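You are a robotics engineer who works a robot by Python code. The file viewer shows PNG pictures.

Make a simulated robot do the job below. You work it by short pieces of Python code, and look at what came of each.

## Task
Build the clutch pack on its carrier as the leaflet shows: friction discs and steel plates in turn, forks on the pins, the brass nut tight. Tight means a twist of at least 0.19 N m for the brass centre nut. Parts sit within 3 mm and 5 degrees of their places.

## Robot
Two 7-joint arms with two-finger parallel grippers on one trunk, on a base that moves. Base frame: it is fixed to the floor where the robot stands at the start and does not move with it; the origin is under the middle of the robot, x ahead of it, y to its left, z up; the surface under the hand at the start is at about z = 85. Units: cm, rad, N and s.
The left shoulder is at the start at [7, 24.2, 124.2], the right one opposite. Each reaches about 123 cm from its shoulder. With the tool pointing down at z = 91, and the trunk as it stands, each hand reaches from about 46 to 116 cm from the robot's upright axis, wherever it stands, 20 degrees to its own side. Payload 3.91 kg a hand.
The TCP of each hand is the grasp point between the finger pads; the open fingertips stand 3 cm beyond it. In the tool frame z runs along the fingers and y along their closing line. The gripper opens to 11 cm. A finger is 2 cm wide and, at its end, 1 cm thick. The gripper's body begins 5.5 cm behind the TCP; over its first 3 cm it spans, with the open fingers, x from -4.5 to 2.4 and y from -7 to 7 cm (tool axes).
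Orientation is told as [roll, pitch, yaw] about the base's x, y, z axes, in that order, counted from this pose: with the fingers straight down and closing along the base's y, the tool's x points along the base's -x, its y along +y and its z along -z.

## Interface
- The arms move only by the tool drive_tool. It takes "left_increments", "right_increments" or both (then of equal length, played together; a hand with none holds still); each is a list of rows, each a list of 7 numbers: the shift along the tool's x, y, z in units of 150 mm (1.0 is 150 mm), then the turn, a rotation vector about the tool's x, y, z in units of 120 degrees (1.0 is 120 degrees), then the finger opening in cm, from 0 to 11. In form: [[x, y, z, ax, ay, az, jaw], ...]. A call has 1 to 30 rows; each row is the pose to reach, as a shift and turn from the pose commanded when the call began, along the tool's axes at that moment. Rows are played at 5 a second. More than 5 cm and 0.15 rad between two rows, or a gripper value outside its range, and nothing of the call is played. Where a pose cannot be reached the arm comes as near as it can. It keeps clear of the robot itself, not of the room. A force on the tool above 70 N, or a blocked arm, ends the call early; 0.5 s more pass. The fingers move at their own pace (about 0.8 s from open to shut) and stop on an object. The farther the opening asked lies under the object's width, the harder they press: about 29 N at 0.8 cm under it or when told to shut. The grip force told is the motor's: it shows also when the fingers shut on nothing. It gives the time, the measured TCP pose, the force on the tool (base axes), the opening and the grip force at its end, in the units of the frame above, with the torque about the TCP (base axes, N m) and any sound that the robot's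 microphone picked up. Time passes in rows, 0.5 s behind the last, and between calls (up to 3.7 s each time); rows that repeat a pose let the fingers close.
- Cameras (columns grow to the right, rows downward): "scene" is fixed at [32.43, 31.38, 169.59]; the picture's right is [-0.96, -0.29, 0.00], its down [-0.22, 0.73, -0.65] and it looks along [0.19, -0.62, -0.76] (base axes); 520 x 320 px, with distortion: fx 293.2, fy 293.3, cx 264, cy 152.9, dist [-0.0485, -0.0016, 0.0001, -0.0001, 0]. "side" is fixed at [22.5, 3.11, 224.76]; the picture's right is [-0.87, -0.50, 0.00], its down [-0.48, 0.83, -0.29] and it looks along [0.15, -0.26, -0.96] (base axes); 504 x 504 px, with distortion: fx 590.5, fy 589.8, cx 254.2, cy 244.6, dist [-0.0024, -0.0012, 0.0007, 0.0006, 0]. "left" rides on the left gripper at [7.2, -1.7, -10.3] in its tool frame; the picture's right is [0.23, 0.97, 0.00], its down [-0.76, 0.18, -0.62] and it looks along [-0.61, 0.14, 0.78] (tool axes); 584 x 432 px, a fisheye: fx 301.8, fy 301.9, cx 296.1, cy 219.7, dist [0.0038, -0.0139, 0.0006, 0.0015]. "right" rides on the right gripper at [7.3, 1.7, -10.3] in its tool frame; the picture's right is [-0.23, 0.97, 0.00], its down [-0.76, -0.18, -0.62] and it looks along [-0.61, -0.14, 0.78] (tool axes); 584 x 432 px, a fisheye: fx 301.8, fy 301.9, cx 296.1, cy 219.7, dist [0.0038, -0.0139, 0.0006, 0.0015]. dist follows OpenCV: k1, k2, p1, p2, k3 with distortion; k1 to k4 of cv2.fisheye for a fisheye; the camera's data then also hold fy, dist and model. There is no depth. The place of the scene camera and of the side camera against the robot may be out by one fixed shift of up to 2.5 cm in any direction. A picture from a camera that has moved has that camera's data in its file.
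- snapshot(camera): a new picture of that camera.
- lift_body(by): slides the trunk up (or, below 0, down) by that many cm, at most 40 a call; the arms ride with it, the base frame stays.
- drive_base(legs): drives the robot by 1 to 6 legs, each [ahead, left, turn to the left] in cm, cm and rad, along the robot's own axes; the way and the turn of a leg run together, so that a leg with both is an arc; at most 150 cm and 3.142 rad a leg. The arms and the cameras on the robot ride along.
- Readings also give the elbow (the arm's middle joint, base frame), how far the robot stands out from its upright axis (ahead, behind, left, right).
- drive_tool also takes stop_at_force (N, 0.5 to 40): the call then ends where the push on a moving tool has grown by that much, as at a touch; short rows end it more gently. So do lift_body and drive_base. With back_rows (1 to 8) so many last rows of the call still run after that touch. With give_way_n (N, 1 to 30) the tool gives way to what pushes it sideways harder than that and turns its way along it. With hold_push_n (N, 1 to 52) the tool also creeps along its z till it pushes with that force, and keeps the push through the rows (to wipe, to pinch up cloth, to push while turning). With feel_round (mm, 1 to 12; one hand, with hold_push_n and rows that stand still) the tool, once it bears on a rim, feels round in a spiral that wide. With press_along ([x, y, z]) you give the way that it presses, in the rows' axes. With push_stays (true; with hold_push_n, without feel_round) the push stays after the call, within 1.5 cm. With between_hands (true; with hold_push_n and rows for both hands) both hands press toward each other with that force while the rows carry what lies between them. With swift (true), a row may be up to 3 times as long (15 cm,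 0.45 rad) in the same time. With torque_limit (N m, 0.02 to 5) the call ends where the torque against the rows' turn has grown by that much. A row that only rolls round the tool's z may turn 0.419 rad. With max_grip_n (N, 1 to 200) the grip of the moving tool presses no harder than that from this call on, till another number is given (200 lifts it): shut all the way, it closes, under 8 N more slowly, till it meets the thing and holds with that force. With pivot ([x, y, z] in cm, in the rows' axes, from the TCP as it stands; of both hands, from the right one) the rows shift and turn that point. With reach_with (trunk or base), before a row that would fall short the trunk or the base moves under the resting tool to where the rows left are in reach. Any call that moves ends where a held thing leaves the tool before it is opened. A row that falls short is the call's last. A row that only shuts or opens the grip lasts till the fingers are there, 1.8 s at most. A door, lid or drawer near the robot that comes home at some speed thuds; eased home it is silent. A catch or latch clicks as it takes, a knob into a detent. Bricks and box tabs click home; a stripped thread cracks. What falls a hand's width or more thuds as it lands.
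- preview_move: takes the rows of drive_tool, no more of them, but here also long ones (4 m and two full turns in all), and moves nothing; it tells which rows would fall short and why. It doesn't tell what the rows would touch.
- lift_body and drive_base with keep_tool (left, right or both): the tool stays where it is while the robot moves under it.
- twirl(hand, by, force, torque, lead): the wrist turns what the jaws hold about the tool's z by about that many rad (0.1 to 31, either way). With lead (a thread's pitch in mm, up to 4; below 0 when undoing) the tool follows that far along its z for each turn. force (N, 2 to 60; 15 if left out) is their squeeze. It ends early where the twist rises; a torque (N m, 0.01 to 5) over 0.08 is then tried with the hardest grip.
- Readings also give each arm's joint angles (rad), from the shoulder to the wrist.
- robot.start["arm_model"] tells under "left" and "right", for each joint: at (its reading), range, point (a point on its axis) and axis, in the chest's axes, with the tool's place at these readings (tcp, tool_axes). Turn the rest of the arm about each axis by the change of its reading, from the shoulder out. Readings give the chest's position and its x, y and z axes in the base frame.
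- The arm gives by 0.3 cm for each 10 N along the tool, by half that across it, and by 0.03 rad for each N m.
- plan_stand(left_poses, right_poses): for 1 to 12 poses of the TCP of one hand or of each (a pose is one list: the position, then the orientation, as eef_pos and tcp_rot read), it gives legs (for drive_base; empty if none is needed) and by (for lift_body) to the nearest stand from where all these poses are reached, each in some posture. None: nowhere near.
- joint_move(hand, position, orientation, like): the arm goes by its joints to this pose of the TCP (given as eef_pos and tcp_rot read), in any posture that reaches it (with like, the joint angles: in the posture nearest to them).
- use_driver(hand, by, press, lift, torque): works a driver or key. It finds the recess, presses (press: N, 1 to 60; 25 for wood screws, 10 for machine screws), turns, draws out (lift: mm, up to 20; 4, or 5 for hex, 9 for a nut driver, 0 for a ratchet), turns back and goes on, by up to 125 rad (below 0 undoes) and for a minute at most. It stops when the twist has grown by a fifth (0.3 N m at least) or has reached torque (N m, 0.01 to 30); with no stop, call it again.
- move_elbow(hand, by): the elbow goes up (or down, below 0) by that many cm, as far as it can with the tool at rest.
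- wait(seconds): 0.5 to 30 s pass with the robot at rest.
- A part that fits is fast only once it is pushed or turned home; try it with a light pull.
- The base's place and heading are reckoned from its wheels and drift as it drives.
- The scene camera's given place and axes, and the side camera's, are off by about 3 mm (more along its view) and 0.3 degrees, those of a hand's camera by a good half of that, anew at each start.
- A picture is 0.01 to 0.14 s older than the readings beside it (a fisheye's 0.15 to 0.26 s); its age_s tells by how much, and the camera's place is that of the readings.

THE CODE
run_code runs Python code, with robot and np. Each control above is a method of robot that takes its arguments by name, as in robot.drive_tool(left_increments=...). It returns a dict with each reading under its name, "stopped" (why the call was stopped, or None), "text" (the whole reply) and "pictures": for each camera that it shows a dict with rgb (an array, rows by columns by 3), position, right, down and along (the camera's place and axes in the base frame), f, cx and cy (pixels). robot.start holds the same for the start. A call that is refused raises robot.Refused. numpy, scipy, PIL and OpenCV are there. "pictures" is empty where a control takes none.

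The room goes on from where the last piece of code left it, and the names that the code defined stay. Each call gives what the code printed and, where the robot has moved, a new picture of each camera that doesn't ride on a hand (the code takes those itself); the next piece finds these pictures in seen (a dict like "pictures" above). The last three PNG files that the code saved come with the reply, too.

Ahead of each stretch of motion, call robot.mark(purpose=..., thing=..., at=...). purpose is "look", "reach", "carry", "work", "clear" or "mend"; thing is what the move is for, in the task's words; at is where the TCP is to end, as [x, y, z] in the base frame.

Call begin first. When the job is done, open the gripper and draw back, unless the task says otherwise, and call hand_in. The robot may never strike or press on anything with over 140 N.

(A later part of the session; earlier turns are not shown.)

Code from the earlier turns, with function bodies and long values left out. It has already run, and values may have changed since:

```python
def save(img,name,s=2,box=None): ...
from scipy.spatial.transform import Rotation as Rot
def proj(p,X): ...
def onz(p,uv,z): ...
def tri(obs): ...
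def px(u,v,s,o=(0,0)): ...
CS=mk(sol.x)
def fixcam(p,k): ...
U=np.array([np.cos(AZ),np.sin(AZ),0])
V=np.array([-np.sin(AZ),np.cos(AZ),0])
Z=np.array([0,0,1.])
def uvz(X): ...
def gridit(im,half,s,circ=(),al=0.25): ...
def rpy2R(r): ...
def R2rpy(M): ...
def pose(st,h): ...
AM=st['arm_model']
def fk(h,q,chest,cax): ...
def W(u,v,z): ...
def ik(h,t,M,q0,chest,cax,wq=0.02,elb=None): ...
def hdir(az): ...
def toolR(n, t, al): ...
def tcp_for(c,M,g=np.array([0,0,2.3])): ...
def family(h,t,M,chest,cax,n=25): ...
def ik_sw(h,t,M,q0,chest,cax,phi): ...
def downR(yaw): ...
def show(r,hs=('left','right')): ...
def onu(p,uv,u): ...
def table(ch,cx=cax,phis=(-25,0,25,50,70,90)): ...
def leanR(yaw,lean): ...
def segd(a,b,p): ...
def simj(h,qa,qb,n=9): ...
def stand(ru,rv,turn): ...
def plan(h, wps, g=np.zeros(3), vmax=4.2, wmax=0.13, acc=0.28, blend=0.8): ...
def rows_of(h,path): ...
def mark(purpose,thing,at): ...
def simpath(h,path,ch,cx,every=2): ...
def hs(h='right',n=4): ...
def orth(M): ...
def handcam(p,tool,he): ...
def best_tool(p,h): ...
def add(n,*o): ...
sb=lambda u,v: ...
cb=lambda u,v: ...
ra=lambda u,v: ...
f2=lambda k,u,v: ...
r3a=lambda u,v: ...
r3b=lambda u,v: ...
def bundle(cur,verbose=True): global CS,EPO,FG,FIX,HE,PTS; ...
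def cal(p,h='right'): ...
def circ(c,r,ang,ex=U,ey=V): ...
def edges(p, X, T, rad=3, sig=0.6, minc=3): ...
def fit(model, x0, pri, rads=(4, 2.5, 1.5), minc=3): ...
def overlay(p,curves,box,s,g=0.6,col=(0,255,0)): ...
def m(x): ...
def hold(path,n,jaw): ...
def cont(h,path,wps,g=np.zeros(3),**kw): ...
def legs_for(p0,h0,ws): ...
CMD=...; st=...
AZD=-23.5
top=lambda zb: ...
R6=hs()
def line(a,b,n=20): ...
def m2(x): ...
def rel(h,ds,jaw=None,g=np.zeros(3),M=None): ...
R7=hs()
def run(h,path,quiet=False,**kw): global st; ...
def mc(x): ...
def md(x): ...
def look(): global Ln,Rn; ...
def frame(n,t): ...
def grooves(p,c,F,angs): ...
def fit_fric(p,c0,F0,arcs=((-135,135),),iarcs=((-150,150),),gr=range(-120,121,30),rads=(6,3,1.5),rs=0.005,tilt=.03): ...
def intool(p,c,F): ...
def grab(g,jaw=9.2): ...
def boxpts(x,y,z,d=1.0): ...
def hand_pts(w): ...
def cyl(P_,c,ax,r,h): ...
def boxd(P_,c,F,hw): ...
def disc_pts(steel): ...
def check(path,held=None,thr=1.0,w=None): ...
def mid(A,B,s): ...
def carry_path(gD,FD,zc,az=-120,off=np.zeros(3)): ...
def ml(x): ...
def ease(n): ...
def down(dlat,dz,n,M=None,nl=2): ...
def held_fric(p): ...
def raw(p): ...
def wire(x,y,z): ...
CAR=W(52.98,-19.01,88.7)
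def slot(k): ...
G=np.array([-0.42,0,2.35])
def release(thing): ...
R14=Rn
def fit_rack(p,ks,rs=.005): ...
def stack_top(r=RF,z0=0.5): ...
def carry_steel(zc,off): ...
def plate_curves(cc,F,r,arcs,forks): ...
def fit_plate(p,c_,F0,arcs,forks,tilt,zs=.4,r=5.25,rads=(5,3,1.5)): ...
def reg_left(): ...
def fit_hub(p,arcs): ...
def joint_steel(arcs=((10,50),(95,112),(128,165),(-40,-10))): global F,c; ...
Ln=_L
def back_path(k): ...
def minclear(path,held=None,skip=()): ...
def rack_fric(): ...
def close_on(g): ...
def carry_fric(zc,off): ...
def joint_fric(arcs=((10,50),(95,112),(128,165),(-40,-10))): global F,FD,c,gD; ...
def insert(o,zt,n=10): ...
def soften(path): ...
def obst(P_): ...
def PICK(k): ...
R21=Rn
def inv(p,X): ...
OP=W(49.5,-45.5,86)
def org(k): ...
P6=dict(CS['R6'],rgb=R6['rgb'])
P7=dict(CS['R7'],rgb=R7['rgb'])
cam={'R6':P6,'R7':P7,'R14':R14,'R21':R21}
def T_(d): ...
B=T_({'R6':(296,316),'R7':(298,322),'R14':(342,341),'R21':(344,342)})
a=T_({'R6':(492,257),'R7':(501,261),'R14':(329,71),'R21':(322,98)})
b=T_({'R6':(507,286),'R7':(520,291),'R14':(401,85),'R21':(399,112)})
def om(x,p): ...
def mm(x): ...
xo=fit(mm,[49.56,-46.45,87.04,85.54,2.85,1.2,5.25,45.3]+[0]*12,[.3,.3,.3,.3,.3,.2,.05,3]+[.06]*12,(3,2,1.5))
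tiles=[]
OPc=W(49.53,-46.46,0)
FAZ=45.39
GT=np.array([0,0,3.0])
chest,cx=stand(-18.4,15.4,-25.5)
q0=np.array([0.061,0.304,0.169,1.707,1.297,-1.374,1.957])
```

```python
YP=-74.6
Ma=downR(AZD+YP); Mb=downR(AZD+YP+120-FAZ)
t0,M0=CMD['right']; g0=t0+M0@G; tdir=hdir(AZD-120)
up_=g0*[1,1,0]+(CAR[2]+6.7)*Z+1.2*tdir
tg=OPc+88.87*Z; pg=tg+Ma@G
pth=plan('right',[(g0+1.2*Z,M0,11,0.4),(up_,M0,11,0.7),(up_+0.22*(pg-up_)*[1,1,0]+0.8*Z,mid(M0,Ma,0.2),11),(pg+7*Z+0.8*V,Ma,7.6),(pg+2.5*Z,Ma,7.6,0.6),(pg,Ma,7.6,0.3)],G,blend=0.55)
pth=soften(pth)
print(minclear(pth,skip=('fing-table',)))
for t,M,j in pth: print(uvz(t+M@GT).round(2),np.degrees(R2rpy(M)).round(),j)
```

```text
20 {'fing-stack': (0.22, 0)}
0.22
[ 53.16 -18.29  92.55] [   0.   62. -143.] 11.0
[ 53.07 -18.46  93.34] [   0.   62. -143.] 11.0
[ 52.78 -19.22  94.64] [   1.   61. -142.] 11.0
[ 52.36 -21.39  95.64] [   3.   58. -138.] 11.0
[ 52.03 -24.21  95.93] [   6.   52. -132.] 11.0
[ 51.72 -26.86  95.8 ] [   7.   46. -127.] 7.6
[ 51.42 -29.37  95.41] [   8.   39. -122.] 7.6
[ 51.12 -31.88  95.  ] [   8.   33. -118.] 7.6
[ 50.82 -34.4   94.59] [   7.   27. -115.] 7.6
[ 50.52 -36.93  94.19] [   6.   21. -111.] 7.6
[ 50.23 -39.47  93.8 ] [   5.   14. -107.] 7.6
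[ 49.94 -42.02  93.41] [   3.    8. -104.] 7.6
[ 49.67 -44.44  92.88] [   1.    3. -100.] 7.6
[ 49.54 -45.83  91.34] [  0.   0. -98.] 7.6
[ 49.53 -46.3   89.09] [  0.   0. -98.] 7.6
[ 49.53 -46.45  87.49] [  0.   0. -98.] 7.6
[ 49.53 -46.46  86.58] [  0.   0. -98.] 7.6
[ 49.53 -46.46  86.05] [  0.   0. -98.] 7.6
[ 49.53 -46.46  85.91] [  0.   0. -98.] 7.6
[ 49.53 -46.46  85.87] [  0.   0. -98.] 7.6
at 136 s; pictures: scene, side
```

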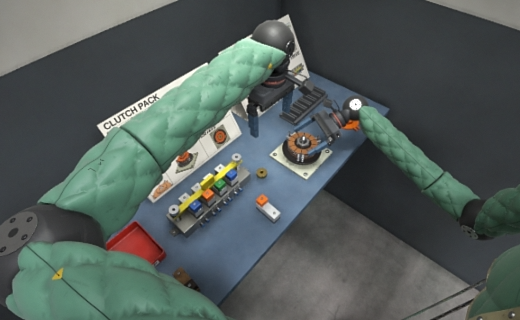

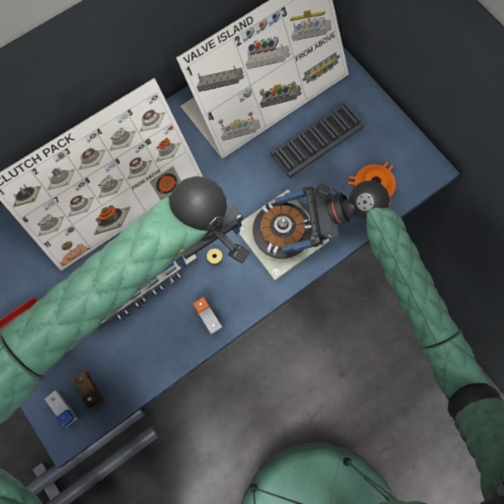

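```python
pth=[(t,M,11 if i<7 else 7.6) for i,(t,M,j) in enumerate(pth)]
mark('reach','orange pressure plate',tg)
run('right',pth)
look(); R30=Rn; L30=Ln
stack_top(5.22,2.94)
```

```text
t 140.4 stopped None chest [-9.45, 20.25, 146.02]
right uvz [ 49.6   -46.662  88.9  ] [26.88, -62.57, 88.9] [-0.001, 0.001, -1.709] F [0.3, -0.2, 0.8] T [-0.01, 0.0, 0.0] w 7.61 0.1 
   q [0.234, 0.822, -0.251, 1.527, 0.841, -1.583, 1.401] elbow [ -1. -48. 110.]
  > right joints allow a turn about the tool's z of: [2.967, -4.538]
  > stops so far: 1
   rows 20 err uvz [ 0.07  -0.202  0.03 ] [0.001 0.001 0.003]
fit [ 52.896 -19.099  88.7     7.169] sd [0.013 0.017 0.002 0.009] n 47 med px 0.15
fit [ 52.909 -19.103  91.861   5.214] sd [0.02  0.035 0.071 0.017] n 37 med px 0.37
top of stack above flange 3.1612843615226893 [ 0.013 -0.004]
at 140 s; pictures: scene, side, r.png, l.png
```

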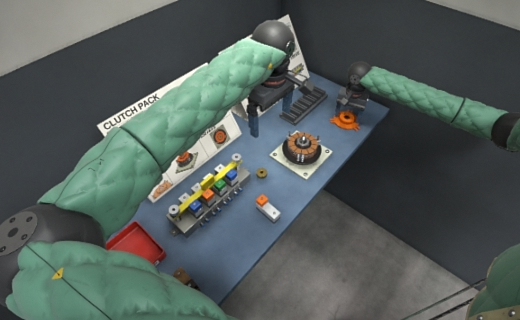

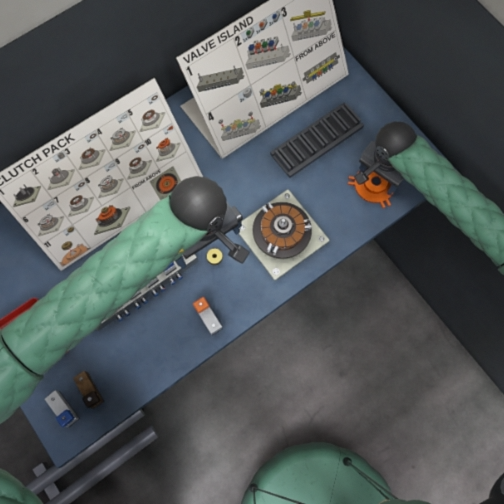

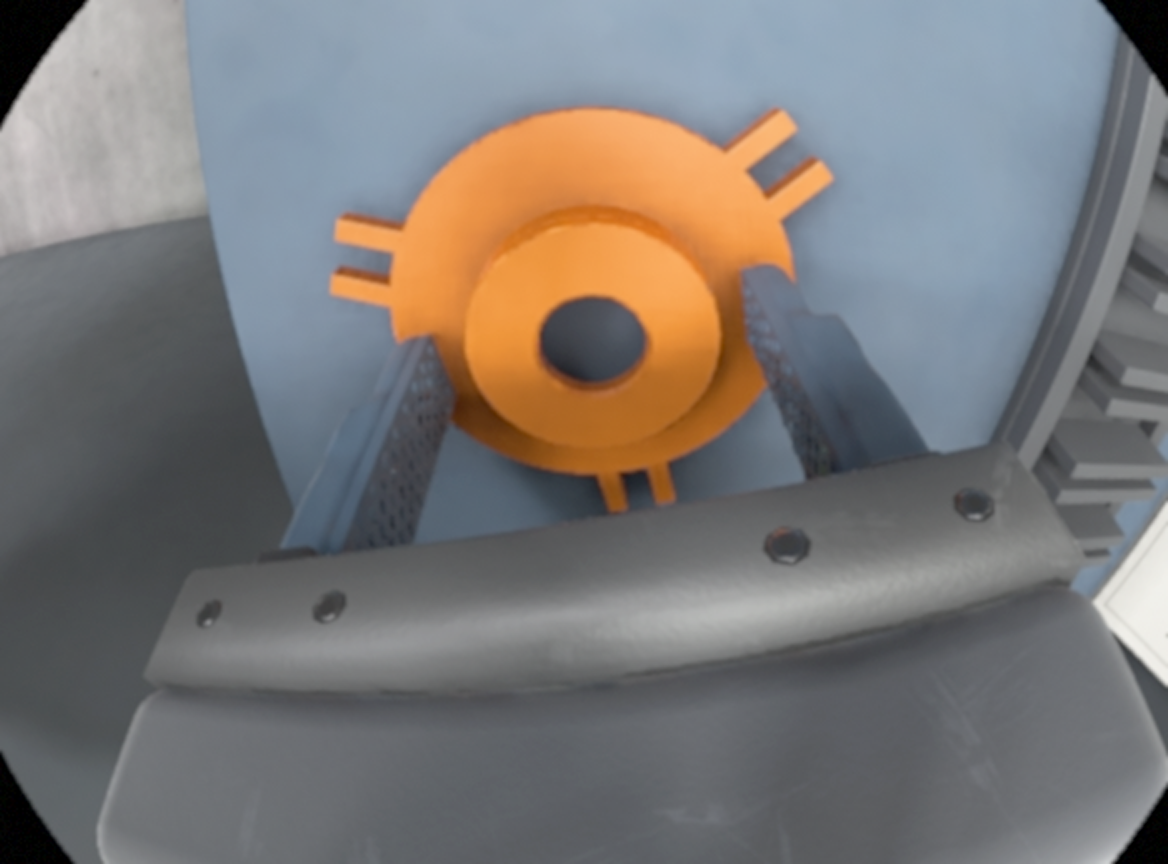

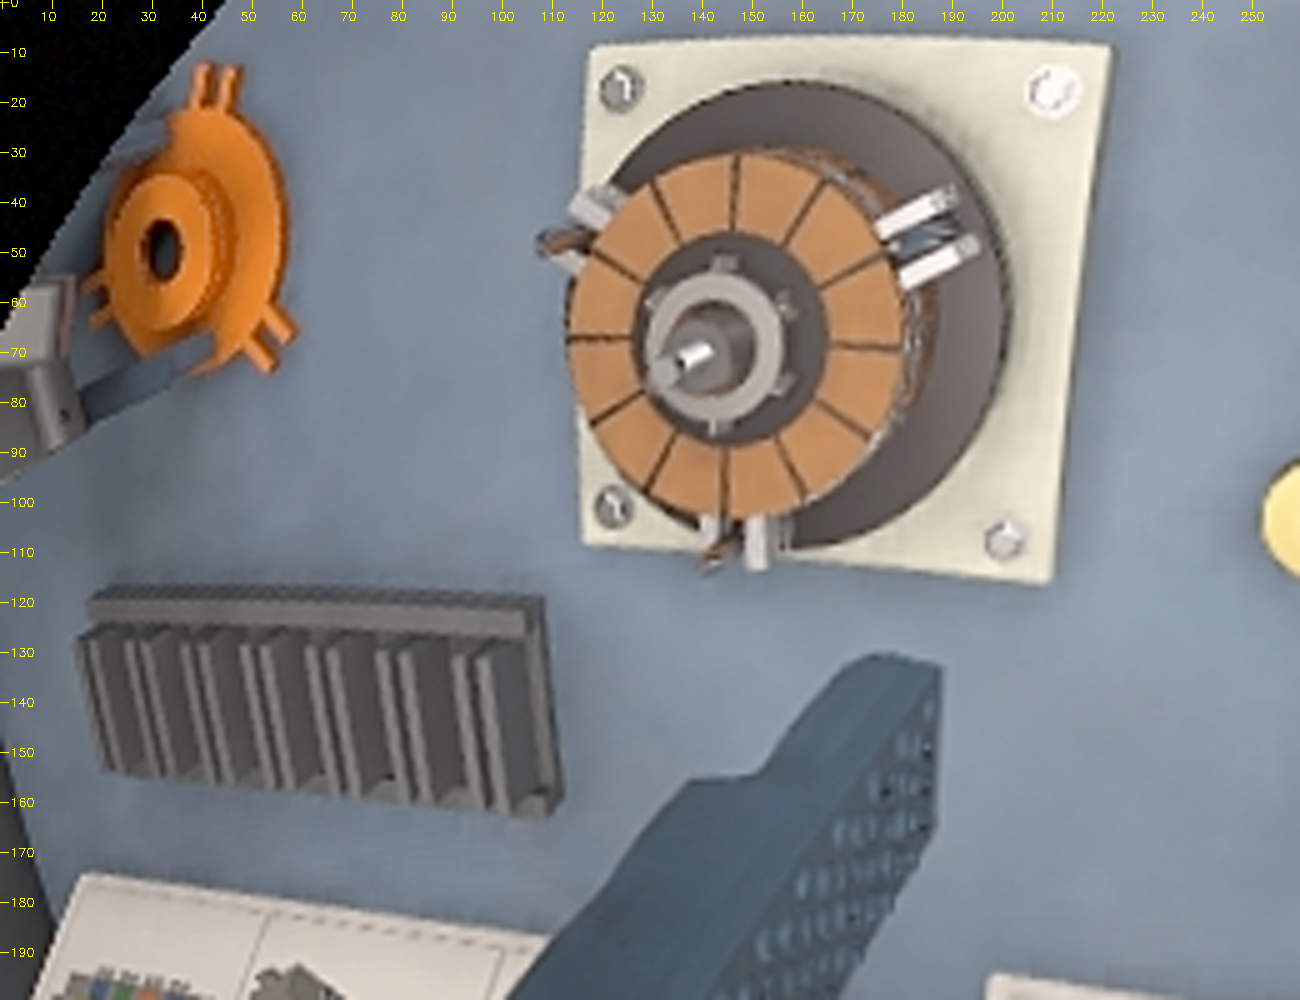

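```python
HB=1.42
def oc(c,F,hb=HB,rb=2.9,ri=1.19,rp=5.25,forks=(0,120,240),arcs=((135,228),(15,45),(312,345))):
    # c: centre of plate's top face, F: columns (fork0 dir, left, up)
    ex,ey,n=F.T
    cs=[circ(c+hb*n,rb,np.r_[-95:70:5],ex,ey),circ(c+hb*n,ri,np.r_[90:250:8],ex,ey),circ(c+hb*n,rb,np.r_[135:205:5],ex,ey)]
    cs+=[circ(c,rp,np.r_[a:b:3],ex,ey) for a,b in arcs]
    for A in forks:
        e=np.cos(np.radians(A))*ex+np.sin(np.radians(A))*ey; f=np.cross(n,e)
        ys={0:(-1.07,-.47,.47,1.07),120:(-1.07,.47),240:(-.47,1.07)}[A]
        for y in ys: cs.append(line(c+5.5*e+y*f,c+6.55*e+y*f,7))
    return cs
def fit_or(p,c,F0,free=False,tilt=0.02,**kw):
    def m(x):
        F=Rot.from_rotvec(x[3:6]).as_matrix()@F0
        return [(p,X) for X in oc(c+x[:3],F,*x[6:9],**kw)]
    x=fit(m,[0]*6+list(OD),[.3,.3,.3,tilt,tilt,.05]+([.05,.05,.05] if free else [.002]*3),(5,3,1.5))
    return c+x[:3],Rot.from_rotvec(x[3:6]).as_matrix()@F0,x,[X for _,X in m(x)]
OD=[1.42,2.9,1.19]
F0=np.column_stack([hdir(AZD+YP),hdir(AZD+YP+90),Z])
c,F,x,cs=fit_or(Rn,OPc+85.56*Z,F0,True,0.004)
t,M=pose(st,'right'); print(uvz(c),'in tool',M.T@(c-t))
save(overlay(Rn,cs,np.array([150,40,440,270]),5,0.8),'a.png',1)
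```

```text
fit [ 0.108 -0.102 -0.224  0.001  0.002  0.007  1.469  3.004  1.288] sd [0.003 0.003 0.008 0.001 0.002 0.001 0.009 0.004 0.004] n 175 med px 0.11
[ 49.67  -46.51   85.336] in tool [0.124 0.112 3.564]
at 140 s; pictures: a.png
```

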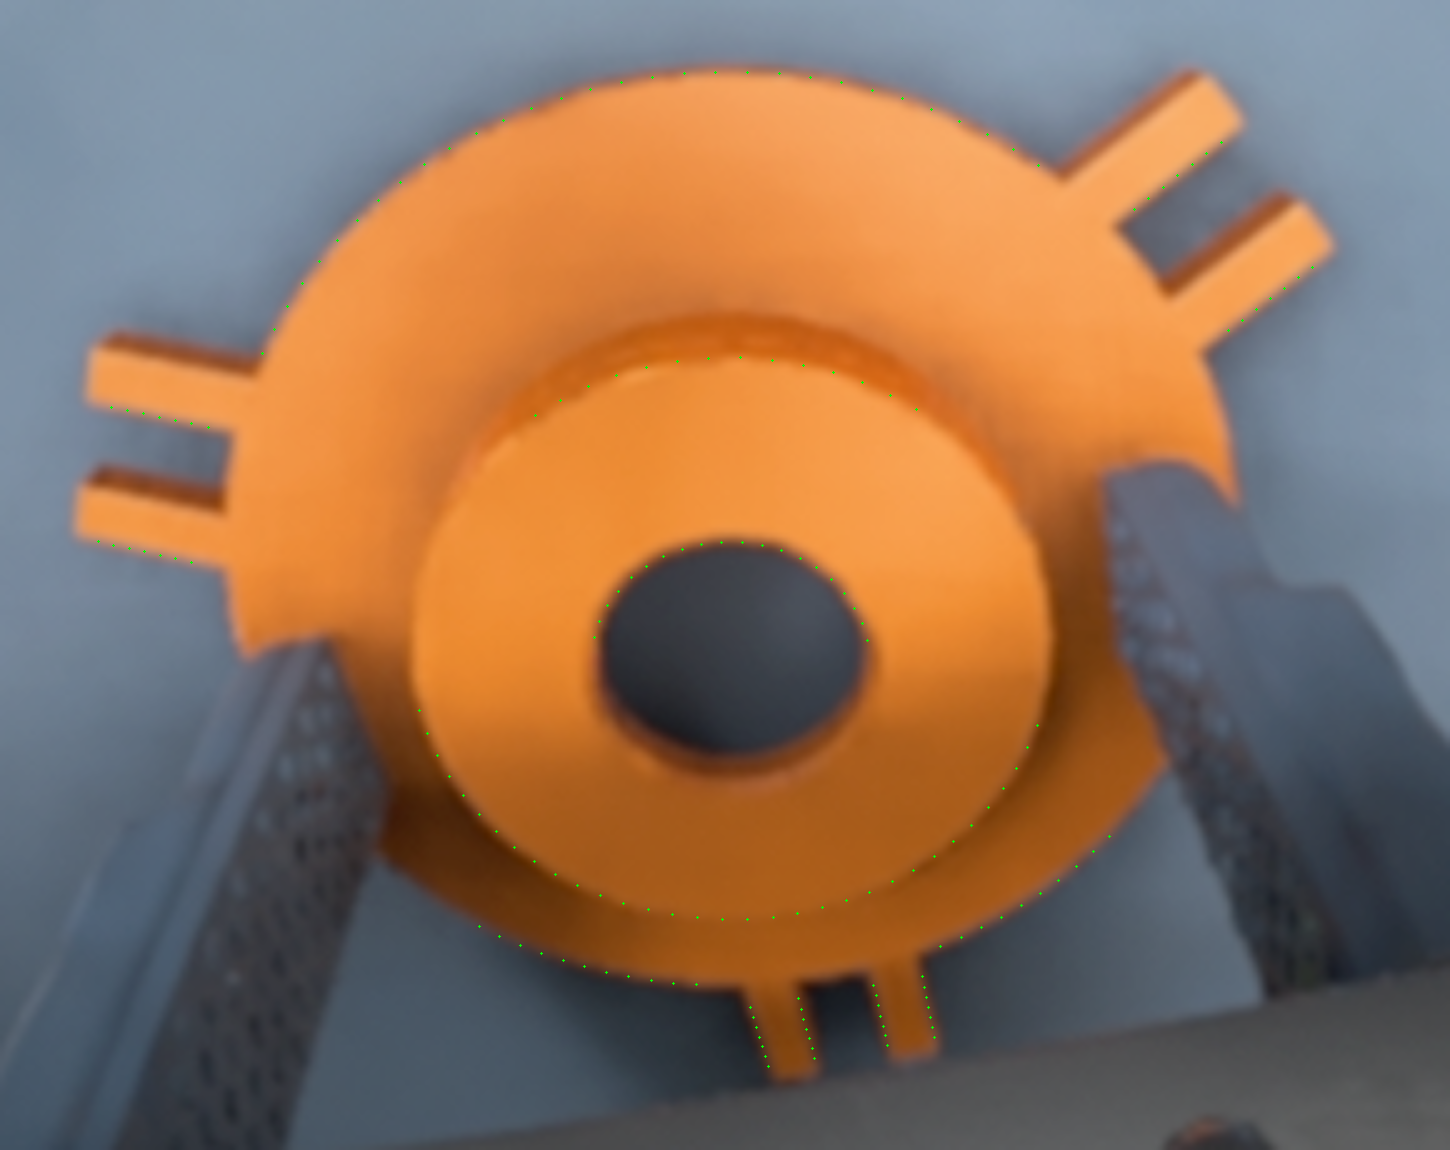

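```python
d=-0.15*Z+CMD['right'][1]@np.array([0,0.1,0])
p1=rel('right',[d],jaw=6.6)+rel('right',[d],jaw=5.0)
mark('reach','orange pressure plate',p1[-1][0])
run('right',p1)
look(); R31=Rn
OD=[1.469,3.004,1.288]
c,F,x,cs=fit_or(Rn,c,F,False,0.02)
t,M=pose(st,'right'); print(uvz(c),'in tool',M.T@(c-t)); GO=M.T@(c-t); FO=M.T@F; print(FO)
```

```text
t 141.1 stopped None chest [-9.44, 20.25, 146.02]
right uvz [ 49.712 -46.592  88.89 ] [27.01, -62.55, 88.89] [-0.003, 0.002, -1.709] F [0.3, 0.2, 1.1] T [-0.02, -0.1, -0.04] w 5.9 26.1 
   q [0.236, 0.82, -0.253, 1.524, 0.841, -1.581, 1.4] elbow [ -1. -48. 110.]
  > right joints allow a turn about the tool's z of: [2.967, -4.538]
  > stops so far: 1
   rows 2 err uvz [ 0.085 -0.158  0.17 ] [0.002 0.003 0.003]
fit [-0.014  0.041  0.089  0.002  0.001  0.     1.469  3.006  1.288] sd [0.003 0.003 0.007 0.001 0.001 0.001 0.002 0.002 0.002] n 175 med px 0.11
[ 49.641 -46.478  85.425] in tool [ 0.121 -0.027  3.466]
[[-1.     0.005 -0.   ]
 [ 0.005  1.     0.   ]
 [ 0.     0.    -1.   ]]
at 141 s; pictures: scene, side, r.png, l.png
```

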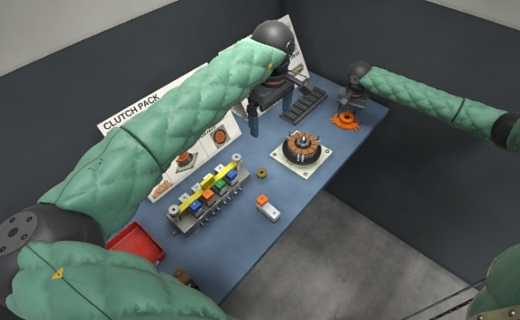

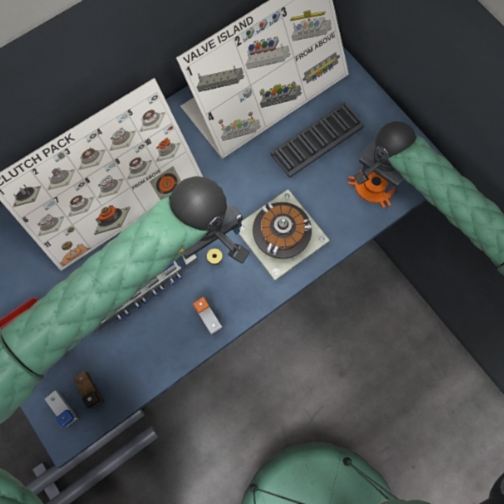

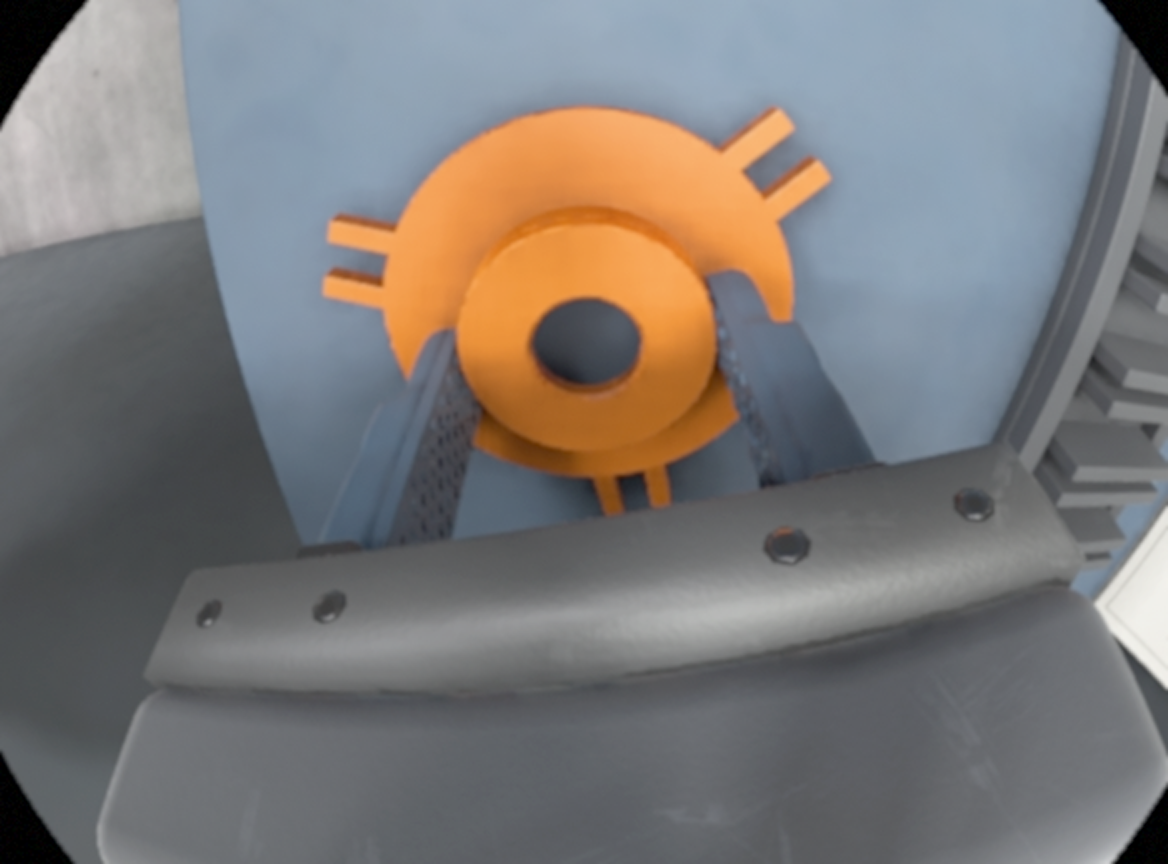

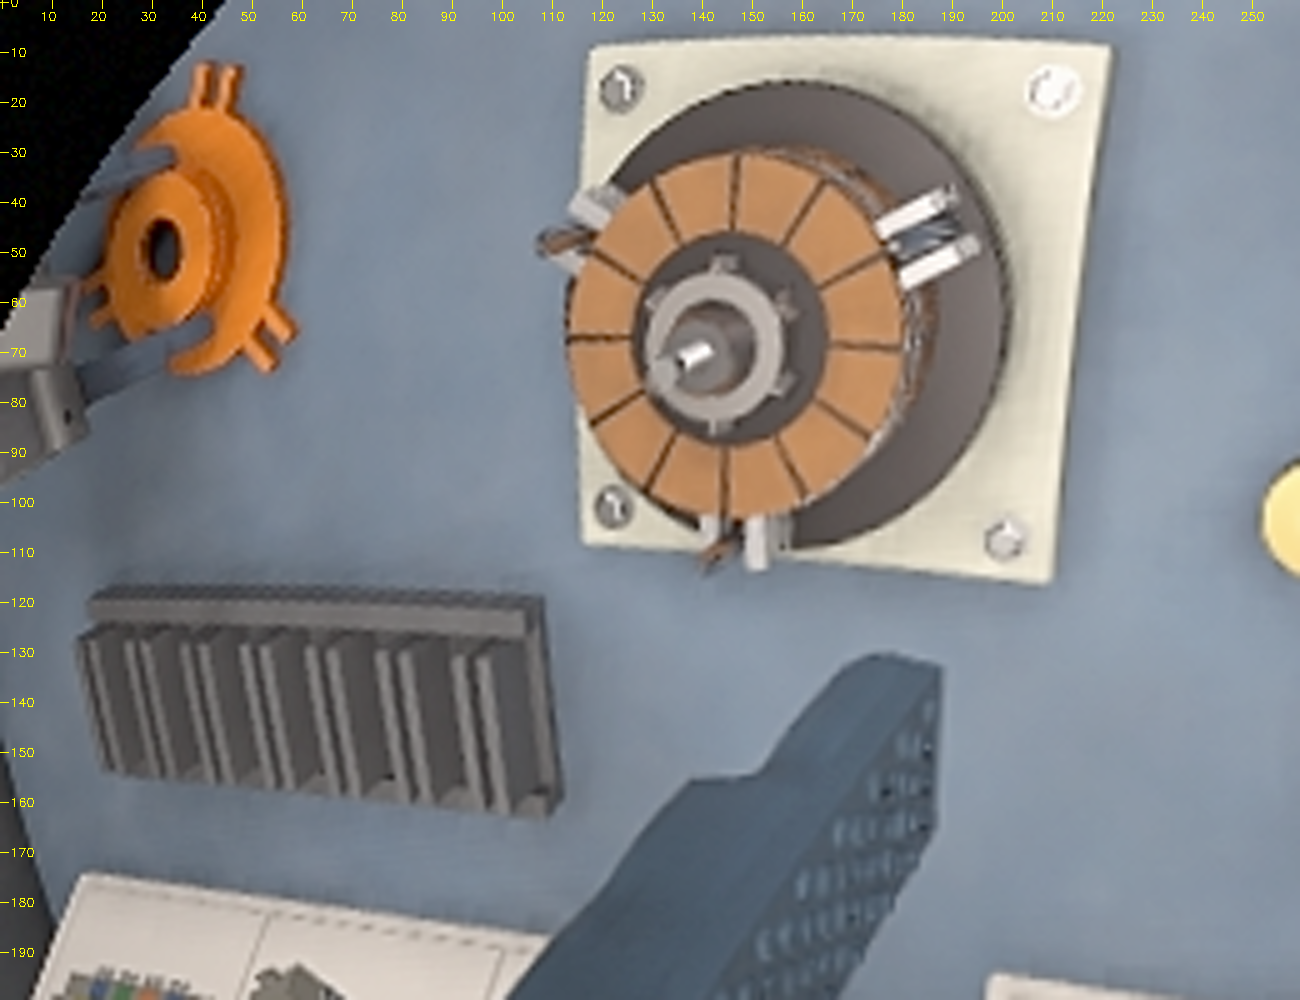

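```python
Fw=np.column_stack([U,V,Z])
Mb=downR(AZD-0.29)
print(np.degrees(np.arctan2(*uvz((Mb@FO)[:,0])[1::-1])))
t0,M0=CMD['right']; g0=t0+M0@GO
C2=CAR*[1,1,0]+W(-0.06,0.15,0)   # allow for the arm's usual offset
dd=(C2-g0)*[1,1,0]
pth=plan('right',[(g0+2*Z,M0,5,0.5),(g0*[1,1,0]+0.12*dd+92*Z,mid(M0,Mb,0.12),5),(g0*[1,1,0]+0.5*dd+97.8*Z,mid(M0,Mb,0.62),5),(C2+97.7*Z,Mb,5,0.8),(C2+95.8*Z,Mb,5,0.3),(C2+94.2*Z,Mb,5,0.15)],GO,blend=0.6)
pth=soften(pth)
held=np.vstack([circ(GO+[0,0,0.65],r,np.r_[0:360:10],np.array([1,0,0]),np.array([0,1,0])) for r in (2.6,3.5,4.4,5.3,6.1,6.9)]+[circ(GO+[0,0,-1.1],1.25,np.r_[0:360:10],np.array([1,0,0]),np.array([0,1,0]))])
for t,M,j in pth:
    o=obst(held@M.T+t); print(uvz(t+M@GO).round(2),np.degrees(R2rpy(M)).round(),{k:round(float(o[k].min()),2) for k in ('pins','shaft','rack')})
print(robot.preview_move(right_increments=rows_of('right',pth))['text'])
```

```text
-0.026219039540419008
[ 49.57 -46.29  85.56] [  0.   0. -98.] {'pins': 14.77, 'shaft': 19.45, 'rack': 7.22}
[ 49.59 -46.12  86.51] [  0.   0. -98.] {'pins': 14.59, 'shaft': 19.28, 'rack': 7.19}
[ 49.68 -45.38  88.33] [  0.   0. -96.] {'pins': 13.84, 'shaft': 18.56, 'rack': 7.12}
[ 49.91 -43.5   91.02] [  0.   0. -90.] {'pins': 11.97, 'shaft': 16.63, 'rack': 7.65}
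[ 50.17 -41.36  92.88] [  0.   0. -83.] {'pins': 9.82, 'shaft': 14.48, 'rack': 8.42}
[ 50.43 -39.29  94.08] [  0.   0. -76.] {'pins': 7.8, 'shaft': 12.43, 'rack': 9.03}
[ 50.68 -37.23  95.22] [  0.   0. -69.] {'pins': 5.92, 'shaft': 10.36, 'rack': 9.57}
[ 50.93 -35.17  96.36] [  0.   0. -61.] {'pins': 4.56, 'shaft': 8.48, 'rack': 10.15}
[ 51.19 -33.01  97.35] [  0.   0. -54.] {'pins': 3.97, 'shaft': 6.78, 'rack': 10.72}
[ 51.51 -30.44  97.75] [  0.   0. -48.] {'pins': 4.05, 'shaft': 4.45, 'rack': 10.85}
[ 51.85 -27.62  97.76] [  0.   0. -42.] {'pins': 4.06, 'shaft': 2.06, 'rack': 10.77}
[ 52.2  -24.76  97.74] [  0.   0. -36.] {'pins': 4.04, 'shaft': 1.59, 'rack': 11.02}
[ 52.54 -21.94  97.71] [  0.   0. -30.] {'pins': 4.01, 'shaft': 1.56, 'rack': 11.66}
[ 52.82 -19.66  97.45] [  0.   0. -25.] {'pins': 3.75, 'shaft': 1.93, 'rack': 12.25}
[ 52.91 -18.91  96.56] [  0.   0. -24.] {'pins': 2.86, 'shaft': 2.02, 'rack': 11.99}
[ 52.92 -18.86  95.61] [  0.   0. -24.] {'pins': 1.91, 'shaft': 1.35, 'rack': 11.42}
[ 52.92 -18.86  94.97] [  0.   0. -24.] {'pins': 1.27, 'shaft': 0.82, 'rack': 10.98}
[ 52.92 -18.86  94.54] [  0.   0. -24.] {'pins': 0.84, 'shaft': 0.61, 'rack': 10.7}
[ 52.92 -18.86  94.29] [  0.   0. -24.] {'pins': 0.59, 'shaft': 0.59, 'rack': 10.54}
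[ 52.92 -18.86  94.22] [  0.   0. -24.] {'pins': 0.52, 'shaft': 0.59, 'rack': 10.5}
[ 52.92 -18.86  94.2 ] [  0.   0. -24.] {'pins': 0.5, 'shaft': 0.59, 'rack': 10.49}
every row is in reach
at 141 s; pictures: scene, side
```

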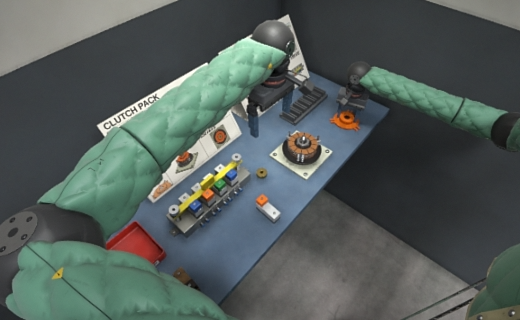

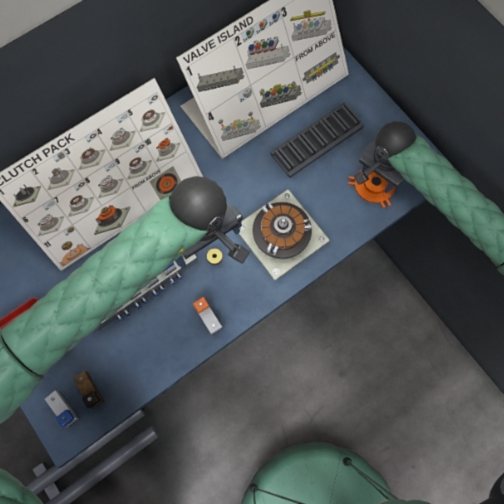

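```python
mark('carry','orange pressure plate',pth[-1][0]-1.95*Z)
run('right',pth)
look(); R32=Rn
t,M=pose(st,'right')
c,F,x,cs=fit_or(Rn,t+M@GO,M@FO,False,0.02)
print(uvz(c),'in tool',M.T@(c-t),'n',uvz(F[:,2]),'az',np.degrees(np.arctan2(*uvz(F[:,0])[1::-1])))
ex=[circ(CAR+6.7*Z,.45,np.r_[0:360:20])]+[circ(circ(CAR+4.35*Z,6.15,a),.2,np.r_[0:360:40]) for a in (0,120,240)]
save(overlay(Rn,cs+ex,np.array([150,40,440,270]),5,0.8),'a.png',1)
```

```text
t 145.7 stopped None chest [-9.23, 20.36, 146.03]
right uvz [ 53.201 -19.057  97.77 ] [41.19, -38.69, 97.77] [-0.001, 0.001, -0.414] F [0.2, -0.5, -4.7] T [-0.01, -0.03, -0.02] w 5.9 25.7 
   q [0.503, 0.726, -0.641, 1.796, 0.867, -1.751, 0.6] elbow [  9. -44. 111.]
  > right joints allow a turn about the tool's z of: [2.793, -3.84]
  > stops so far: 1
   rows 21 err uvz [ 0.16  -0.223  0.104] [-0.001  0.001  0.001]
fit [-0.04   0.103  0.031  0.009  0.002  0.001  1.47   3.005  1.287] sd [0.003 0.003 0.007 0.001 0.001 0.001 0.002 0.002 0.002] n 174 med px 0.11
[ 52.999 -19.008  94.336] in tool [0.199 0.051 3.434] n [ 0.007 -0.006  1.   ] az 0.08629815354510927
at 146 s; pictures: scene, side, r.png, l.png, a.png
```

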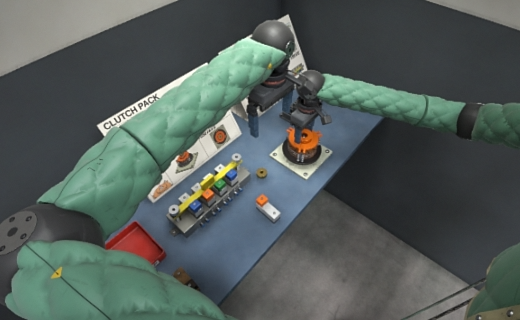

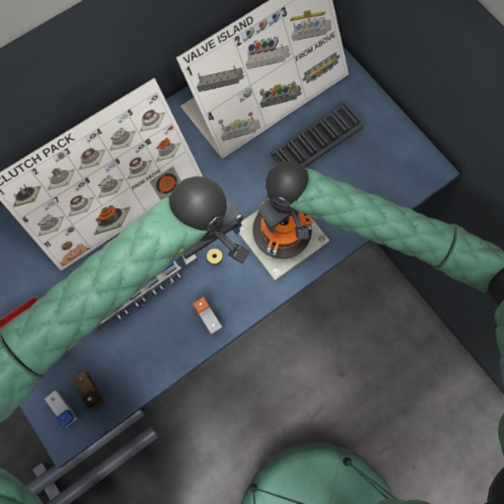

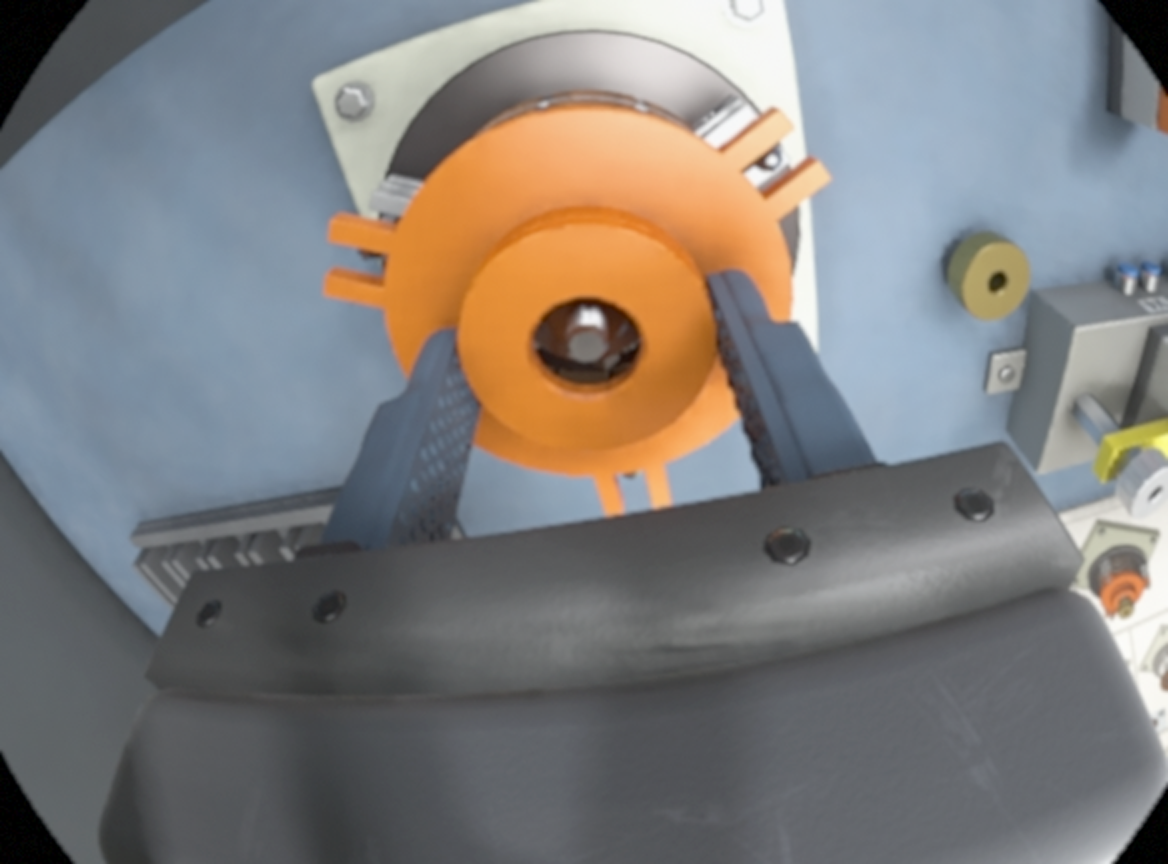

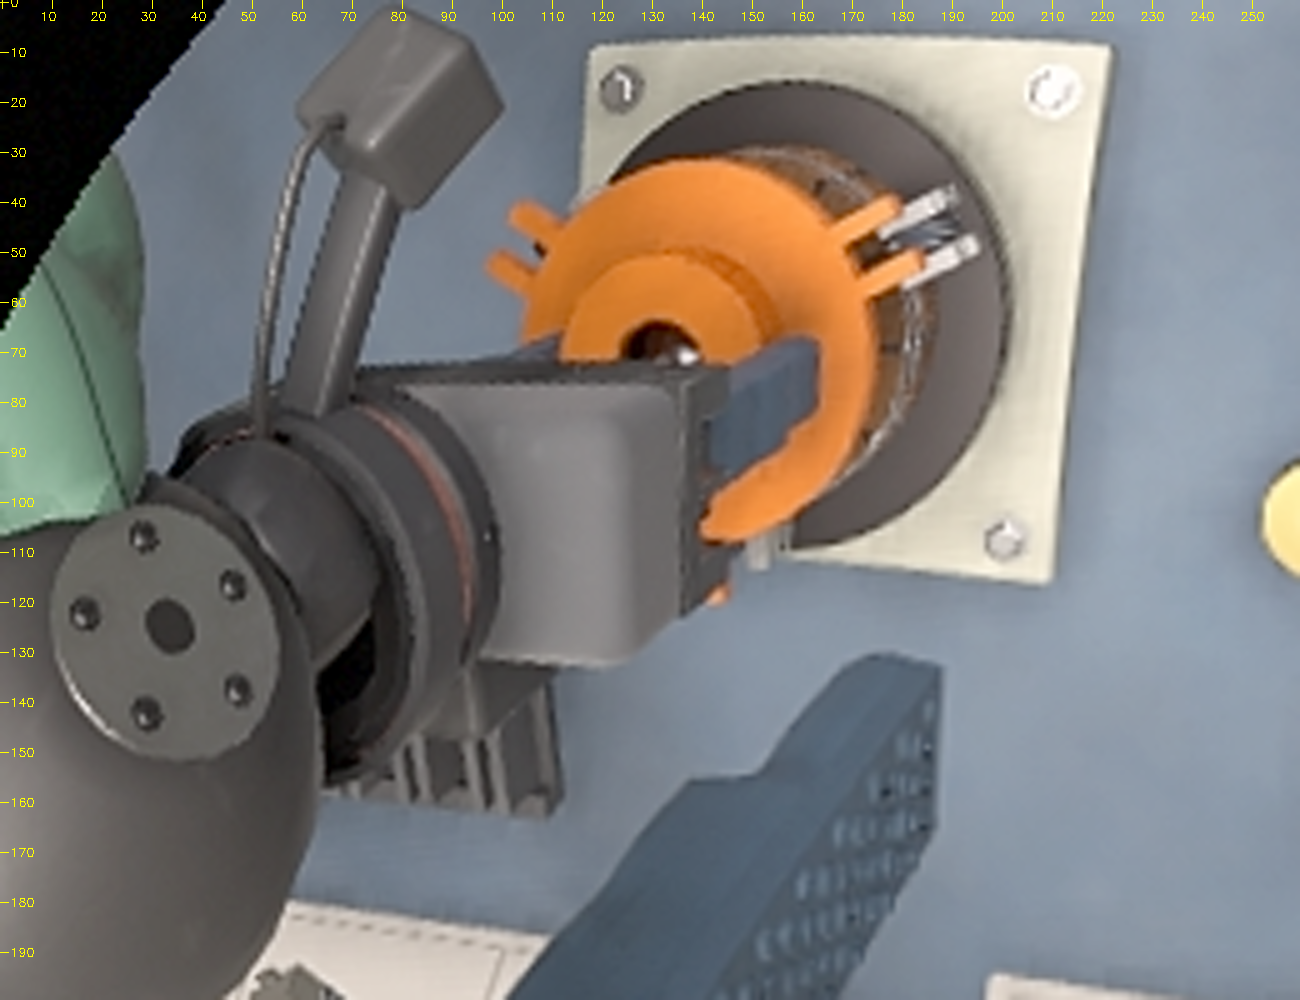

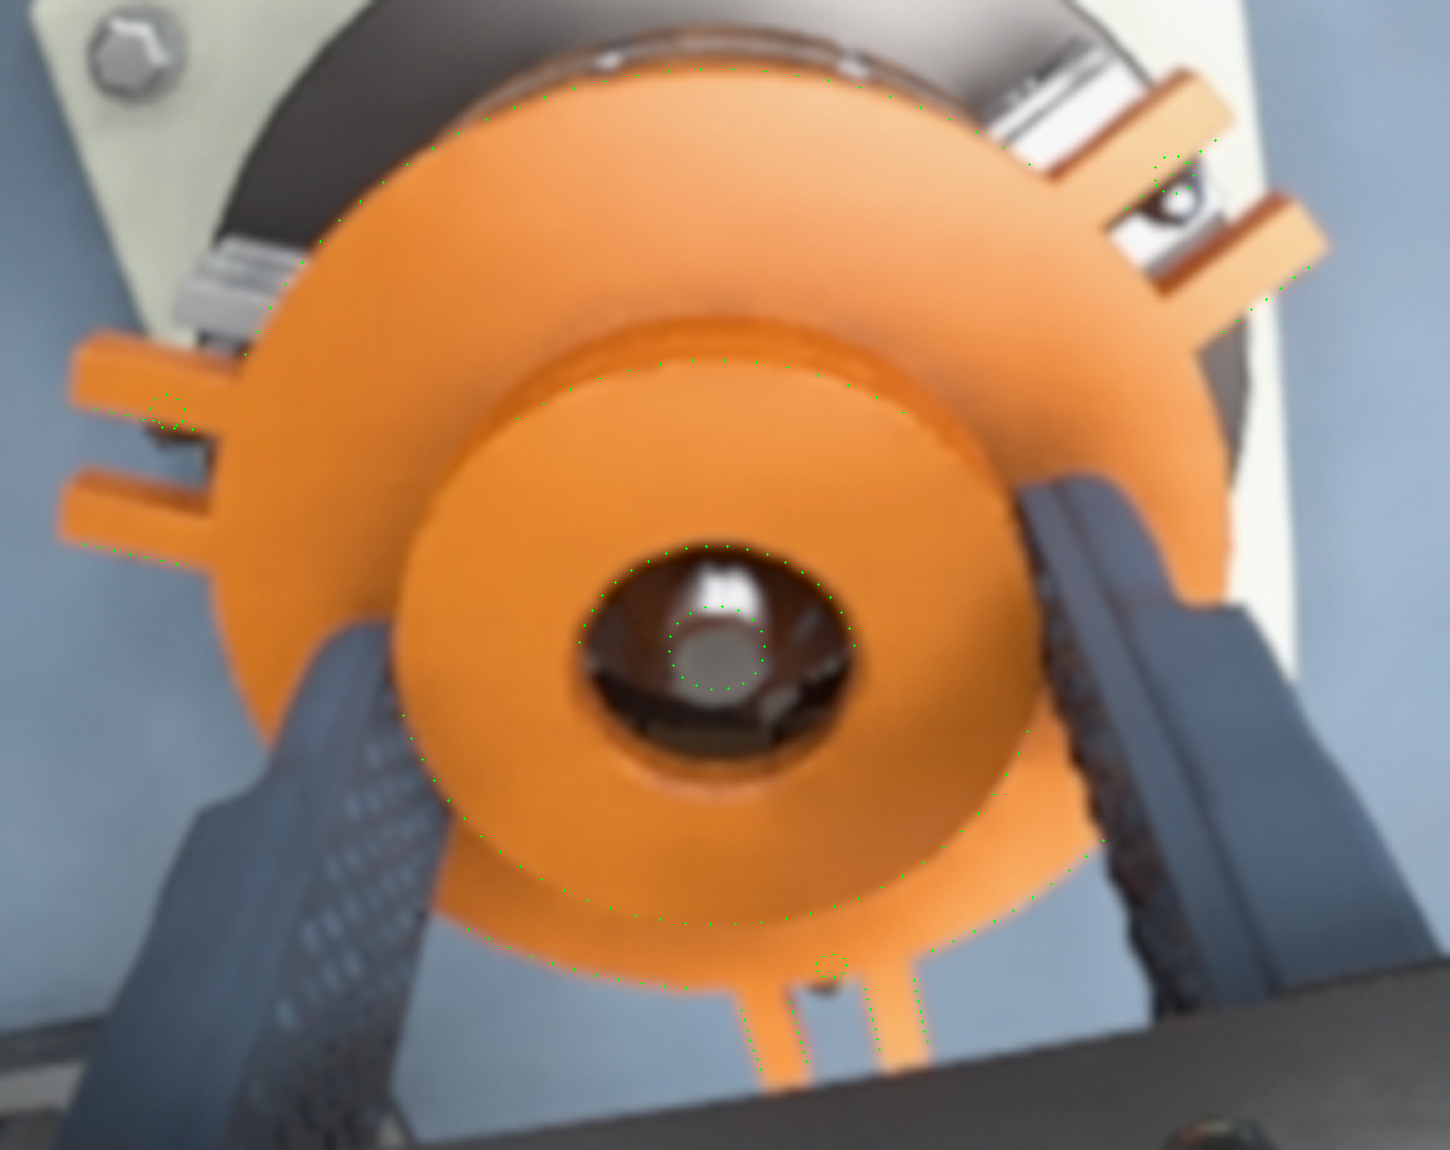

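```python
def carr(p,x):
    cc=CAR+W(*x[:3])
    return [(p,circ(cc,7.15,np.r_[135:225:3])),(p,circ(cc+(6.7+x[3])*Z,x[4],np.r_[0:360:15]))]
def joint_or(zs=True):
    t,M=pose(st,'right')
    c,F,x,cs=fit_or(Rn,t+M@GO,M@FO,False,0.02)
    xc=fit(lambda x:carr(Rn,x),[0.2,0,0,0,.42],[.3,.3,.15,.05,.03],(4,2,1.5))
    cc=CAR+W(*xc[:3]); print('right: plate-carrier',uvz(c-cc),'az',np.degrees(np.arctan2(*uvz(F[:,0])[1::-1])))
    # left camera
    xf=fit(lambda x:[(Ln,circ(W(*x[:3]),x[3],np.r_[a:b:3])) for a,b in ((15,105),(135,215))],[52.9,-19.1,88.7,7.16],[.3,.3,.002,.01],(3,1.5))
    cl=W(*xf[:3])
    ml=lambda x:[(Ln,circ(cl+c-cc+W(*x[:3]),5.25,np.r_[a:b:3])) for a,b in ((190,226),(254,275),(25,50))]+[(Ln,circ(cl+c-cc+W(*x[:3])+1.47*Z,1.28,np.r_[90:230:10]))]
    xl=fit(ml,[0,0,0],[.3,.3,.03],(3,1.5)); print('left: plate-carrier',uvz(c-cc)+xl)
    a=overlay(Rn,cs+[X for _,X in carr(Rn,xc)]+[circ(circ(cc+4.35*Z,6.15,a),.2,np.r_[0:360:40]) for a in (0,120,240)],np.array([150,0,440,270]),4,0.8)
    b=overlay(Ln,[X for _,X in ml(xl)]+[circ(cl,7.16,np.r_[0:360:4])],np.array([90,0,210,120]),9,0.8)
    save(np.hstack([a,b]),'a.png',1)
    return c-cc
d=joint_or()
X=onz(Rn,px(1178,203,5,(150,40)),93.05); print(uvz(X-circ(CAR,6.15,120)))
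```

```text
fit [-0.04   0.103  0.031  0.009  0.002  0.001  1.47   3.005  1.287] sd [0.003 0.003 0.007 0.001 0.001 0.001 0.002 0.002 0.002] n 174 med px 0.11
fit [ 0.101 -0.009  0.154  0.04   0.426] sd [0.004 0.005 0.039 0.042 0.004] n 50 med px 0.1
right: plate-carrier [-0.083  0.011  5.482] az 0.08629815354510927
fit [ 52.794 -18.828  88.7     7.17 ] sd [0.01  0.016 0.002 0.008] n 57 med px 0.11
fit [ 0.027 -0.173  0.011] sd [0.013 0.023 0.028] n 40 med px 0.08
left: plate-carrier [-0.056 -0.162  5.493]
[0.305 0.006 4.35 ]
at 146 s; pictures: none, as the robot has not moved
```

```python
cc=CAR+W(0.101,-0.009,0.154)
a=overlay(Rn,[X for _,X in carr(Rn,[0.101,-0.009,0.154,.04,.426])]+[circ(circ(cc+4.35*Z,6.15,a),.2,np.r_[0:360:40]) for a in (0,120,240)]+[line(cc+W(-8.5,-8.5,-2.77),cc+W(-8.5,8.5,-2.77)),line(cc+W(-8.5,-8.5,-2.77),cc+W(8.5,-8.5,-2.77)),line(cc+W(-8.5,8.5,-2.77),cc+W(8.5,8.5,-2.77)),circ(W(57.81,-2.26,87.09)+cc-CAR,1.85,np.r_[0:360:15])],np.array([150,0,530,270]),4,0.8)
save(a,'b.png',1)
cl=W(52.794,-18.828,88.7)
b=overlay(Ln,[circ(cl,7.17,np.r_[0:360:4]),circ(cl+W(-0.056,-0.162,5.493),5.25,np.r_[0:360:4]),circ(cl+W(-0.056,-0.162,5.493+1.47),3,np.r_[0:360:8])],np.array([90,0,210,120]),10,0.8)
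save(b,'c.png',1)
print(reg_left())
```

```text
fit [ 52.848 -18.964] sd [0.009 0.011] n 60 med px 0.09
[ 52.848 -18.964]
at 146 s; pictures: b.png, c.png
```

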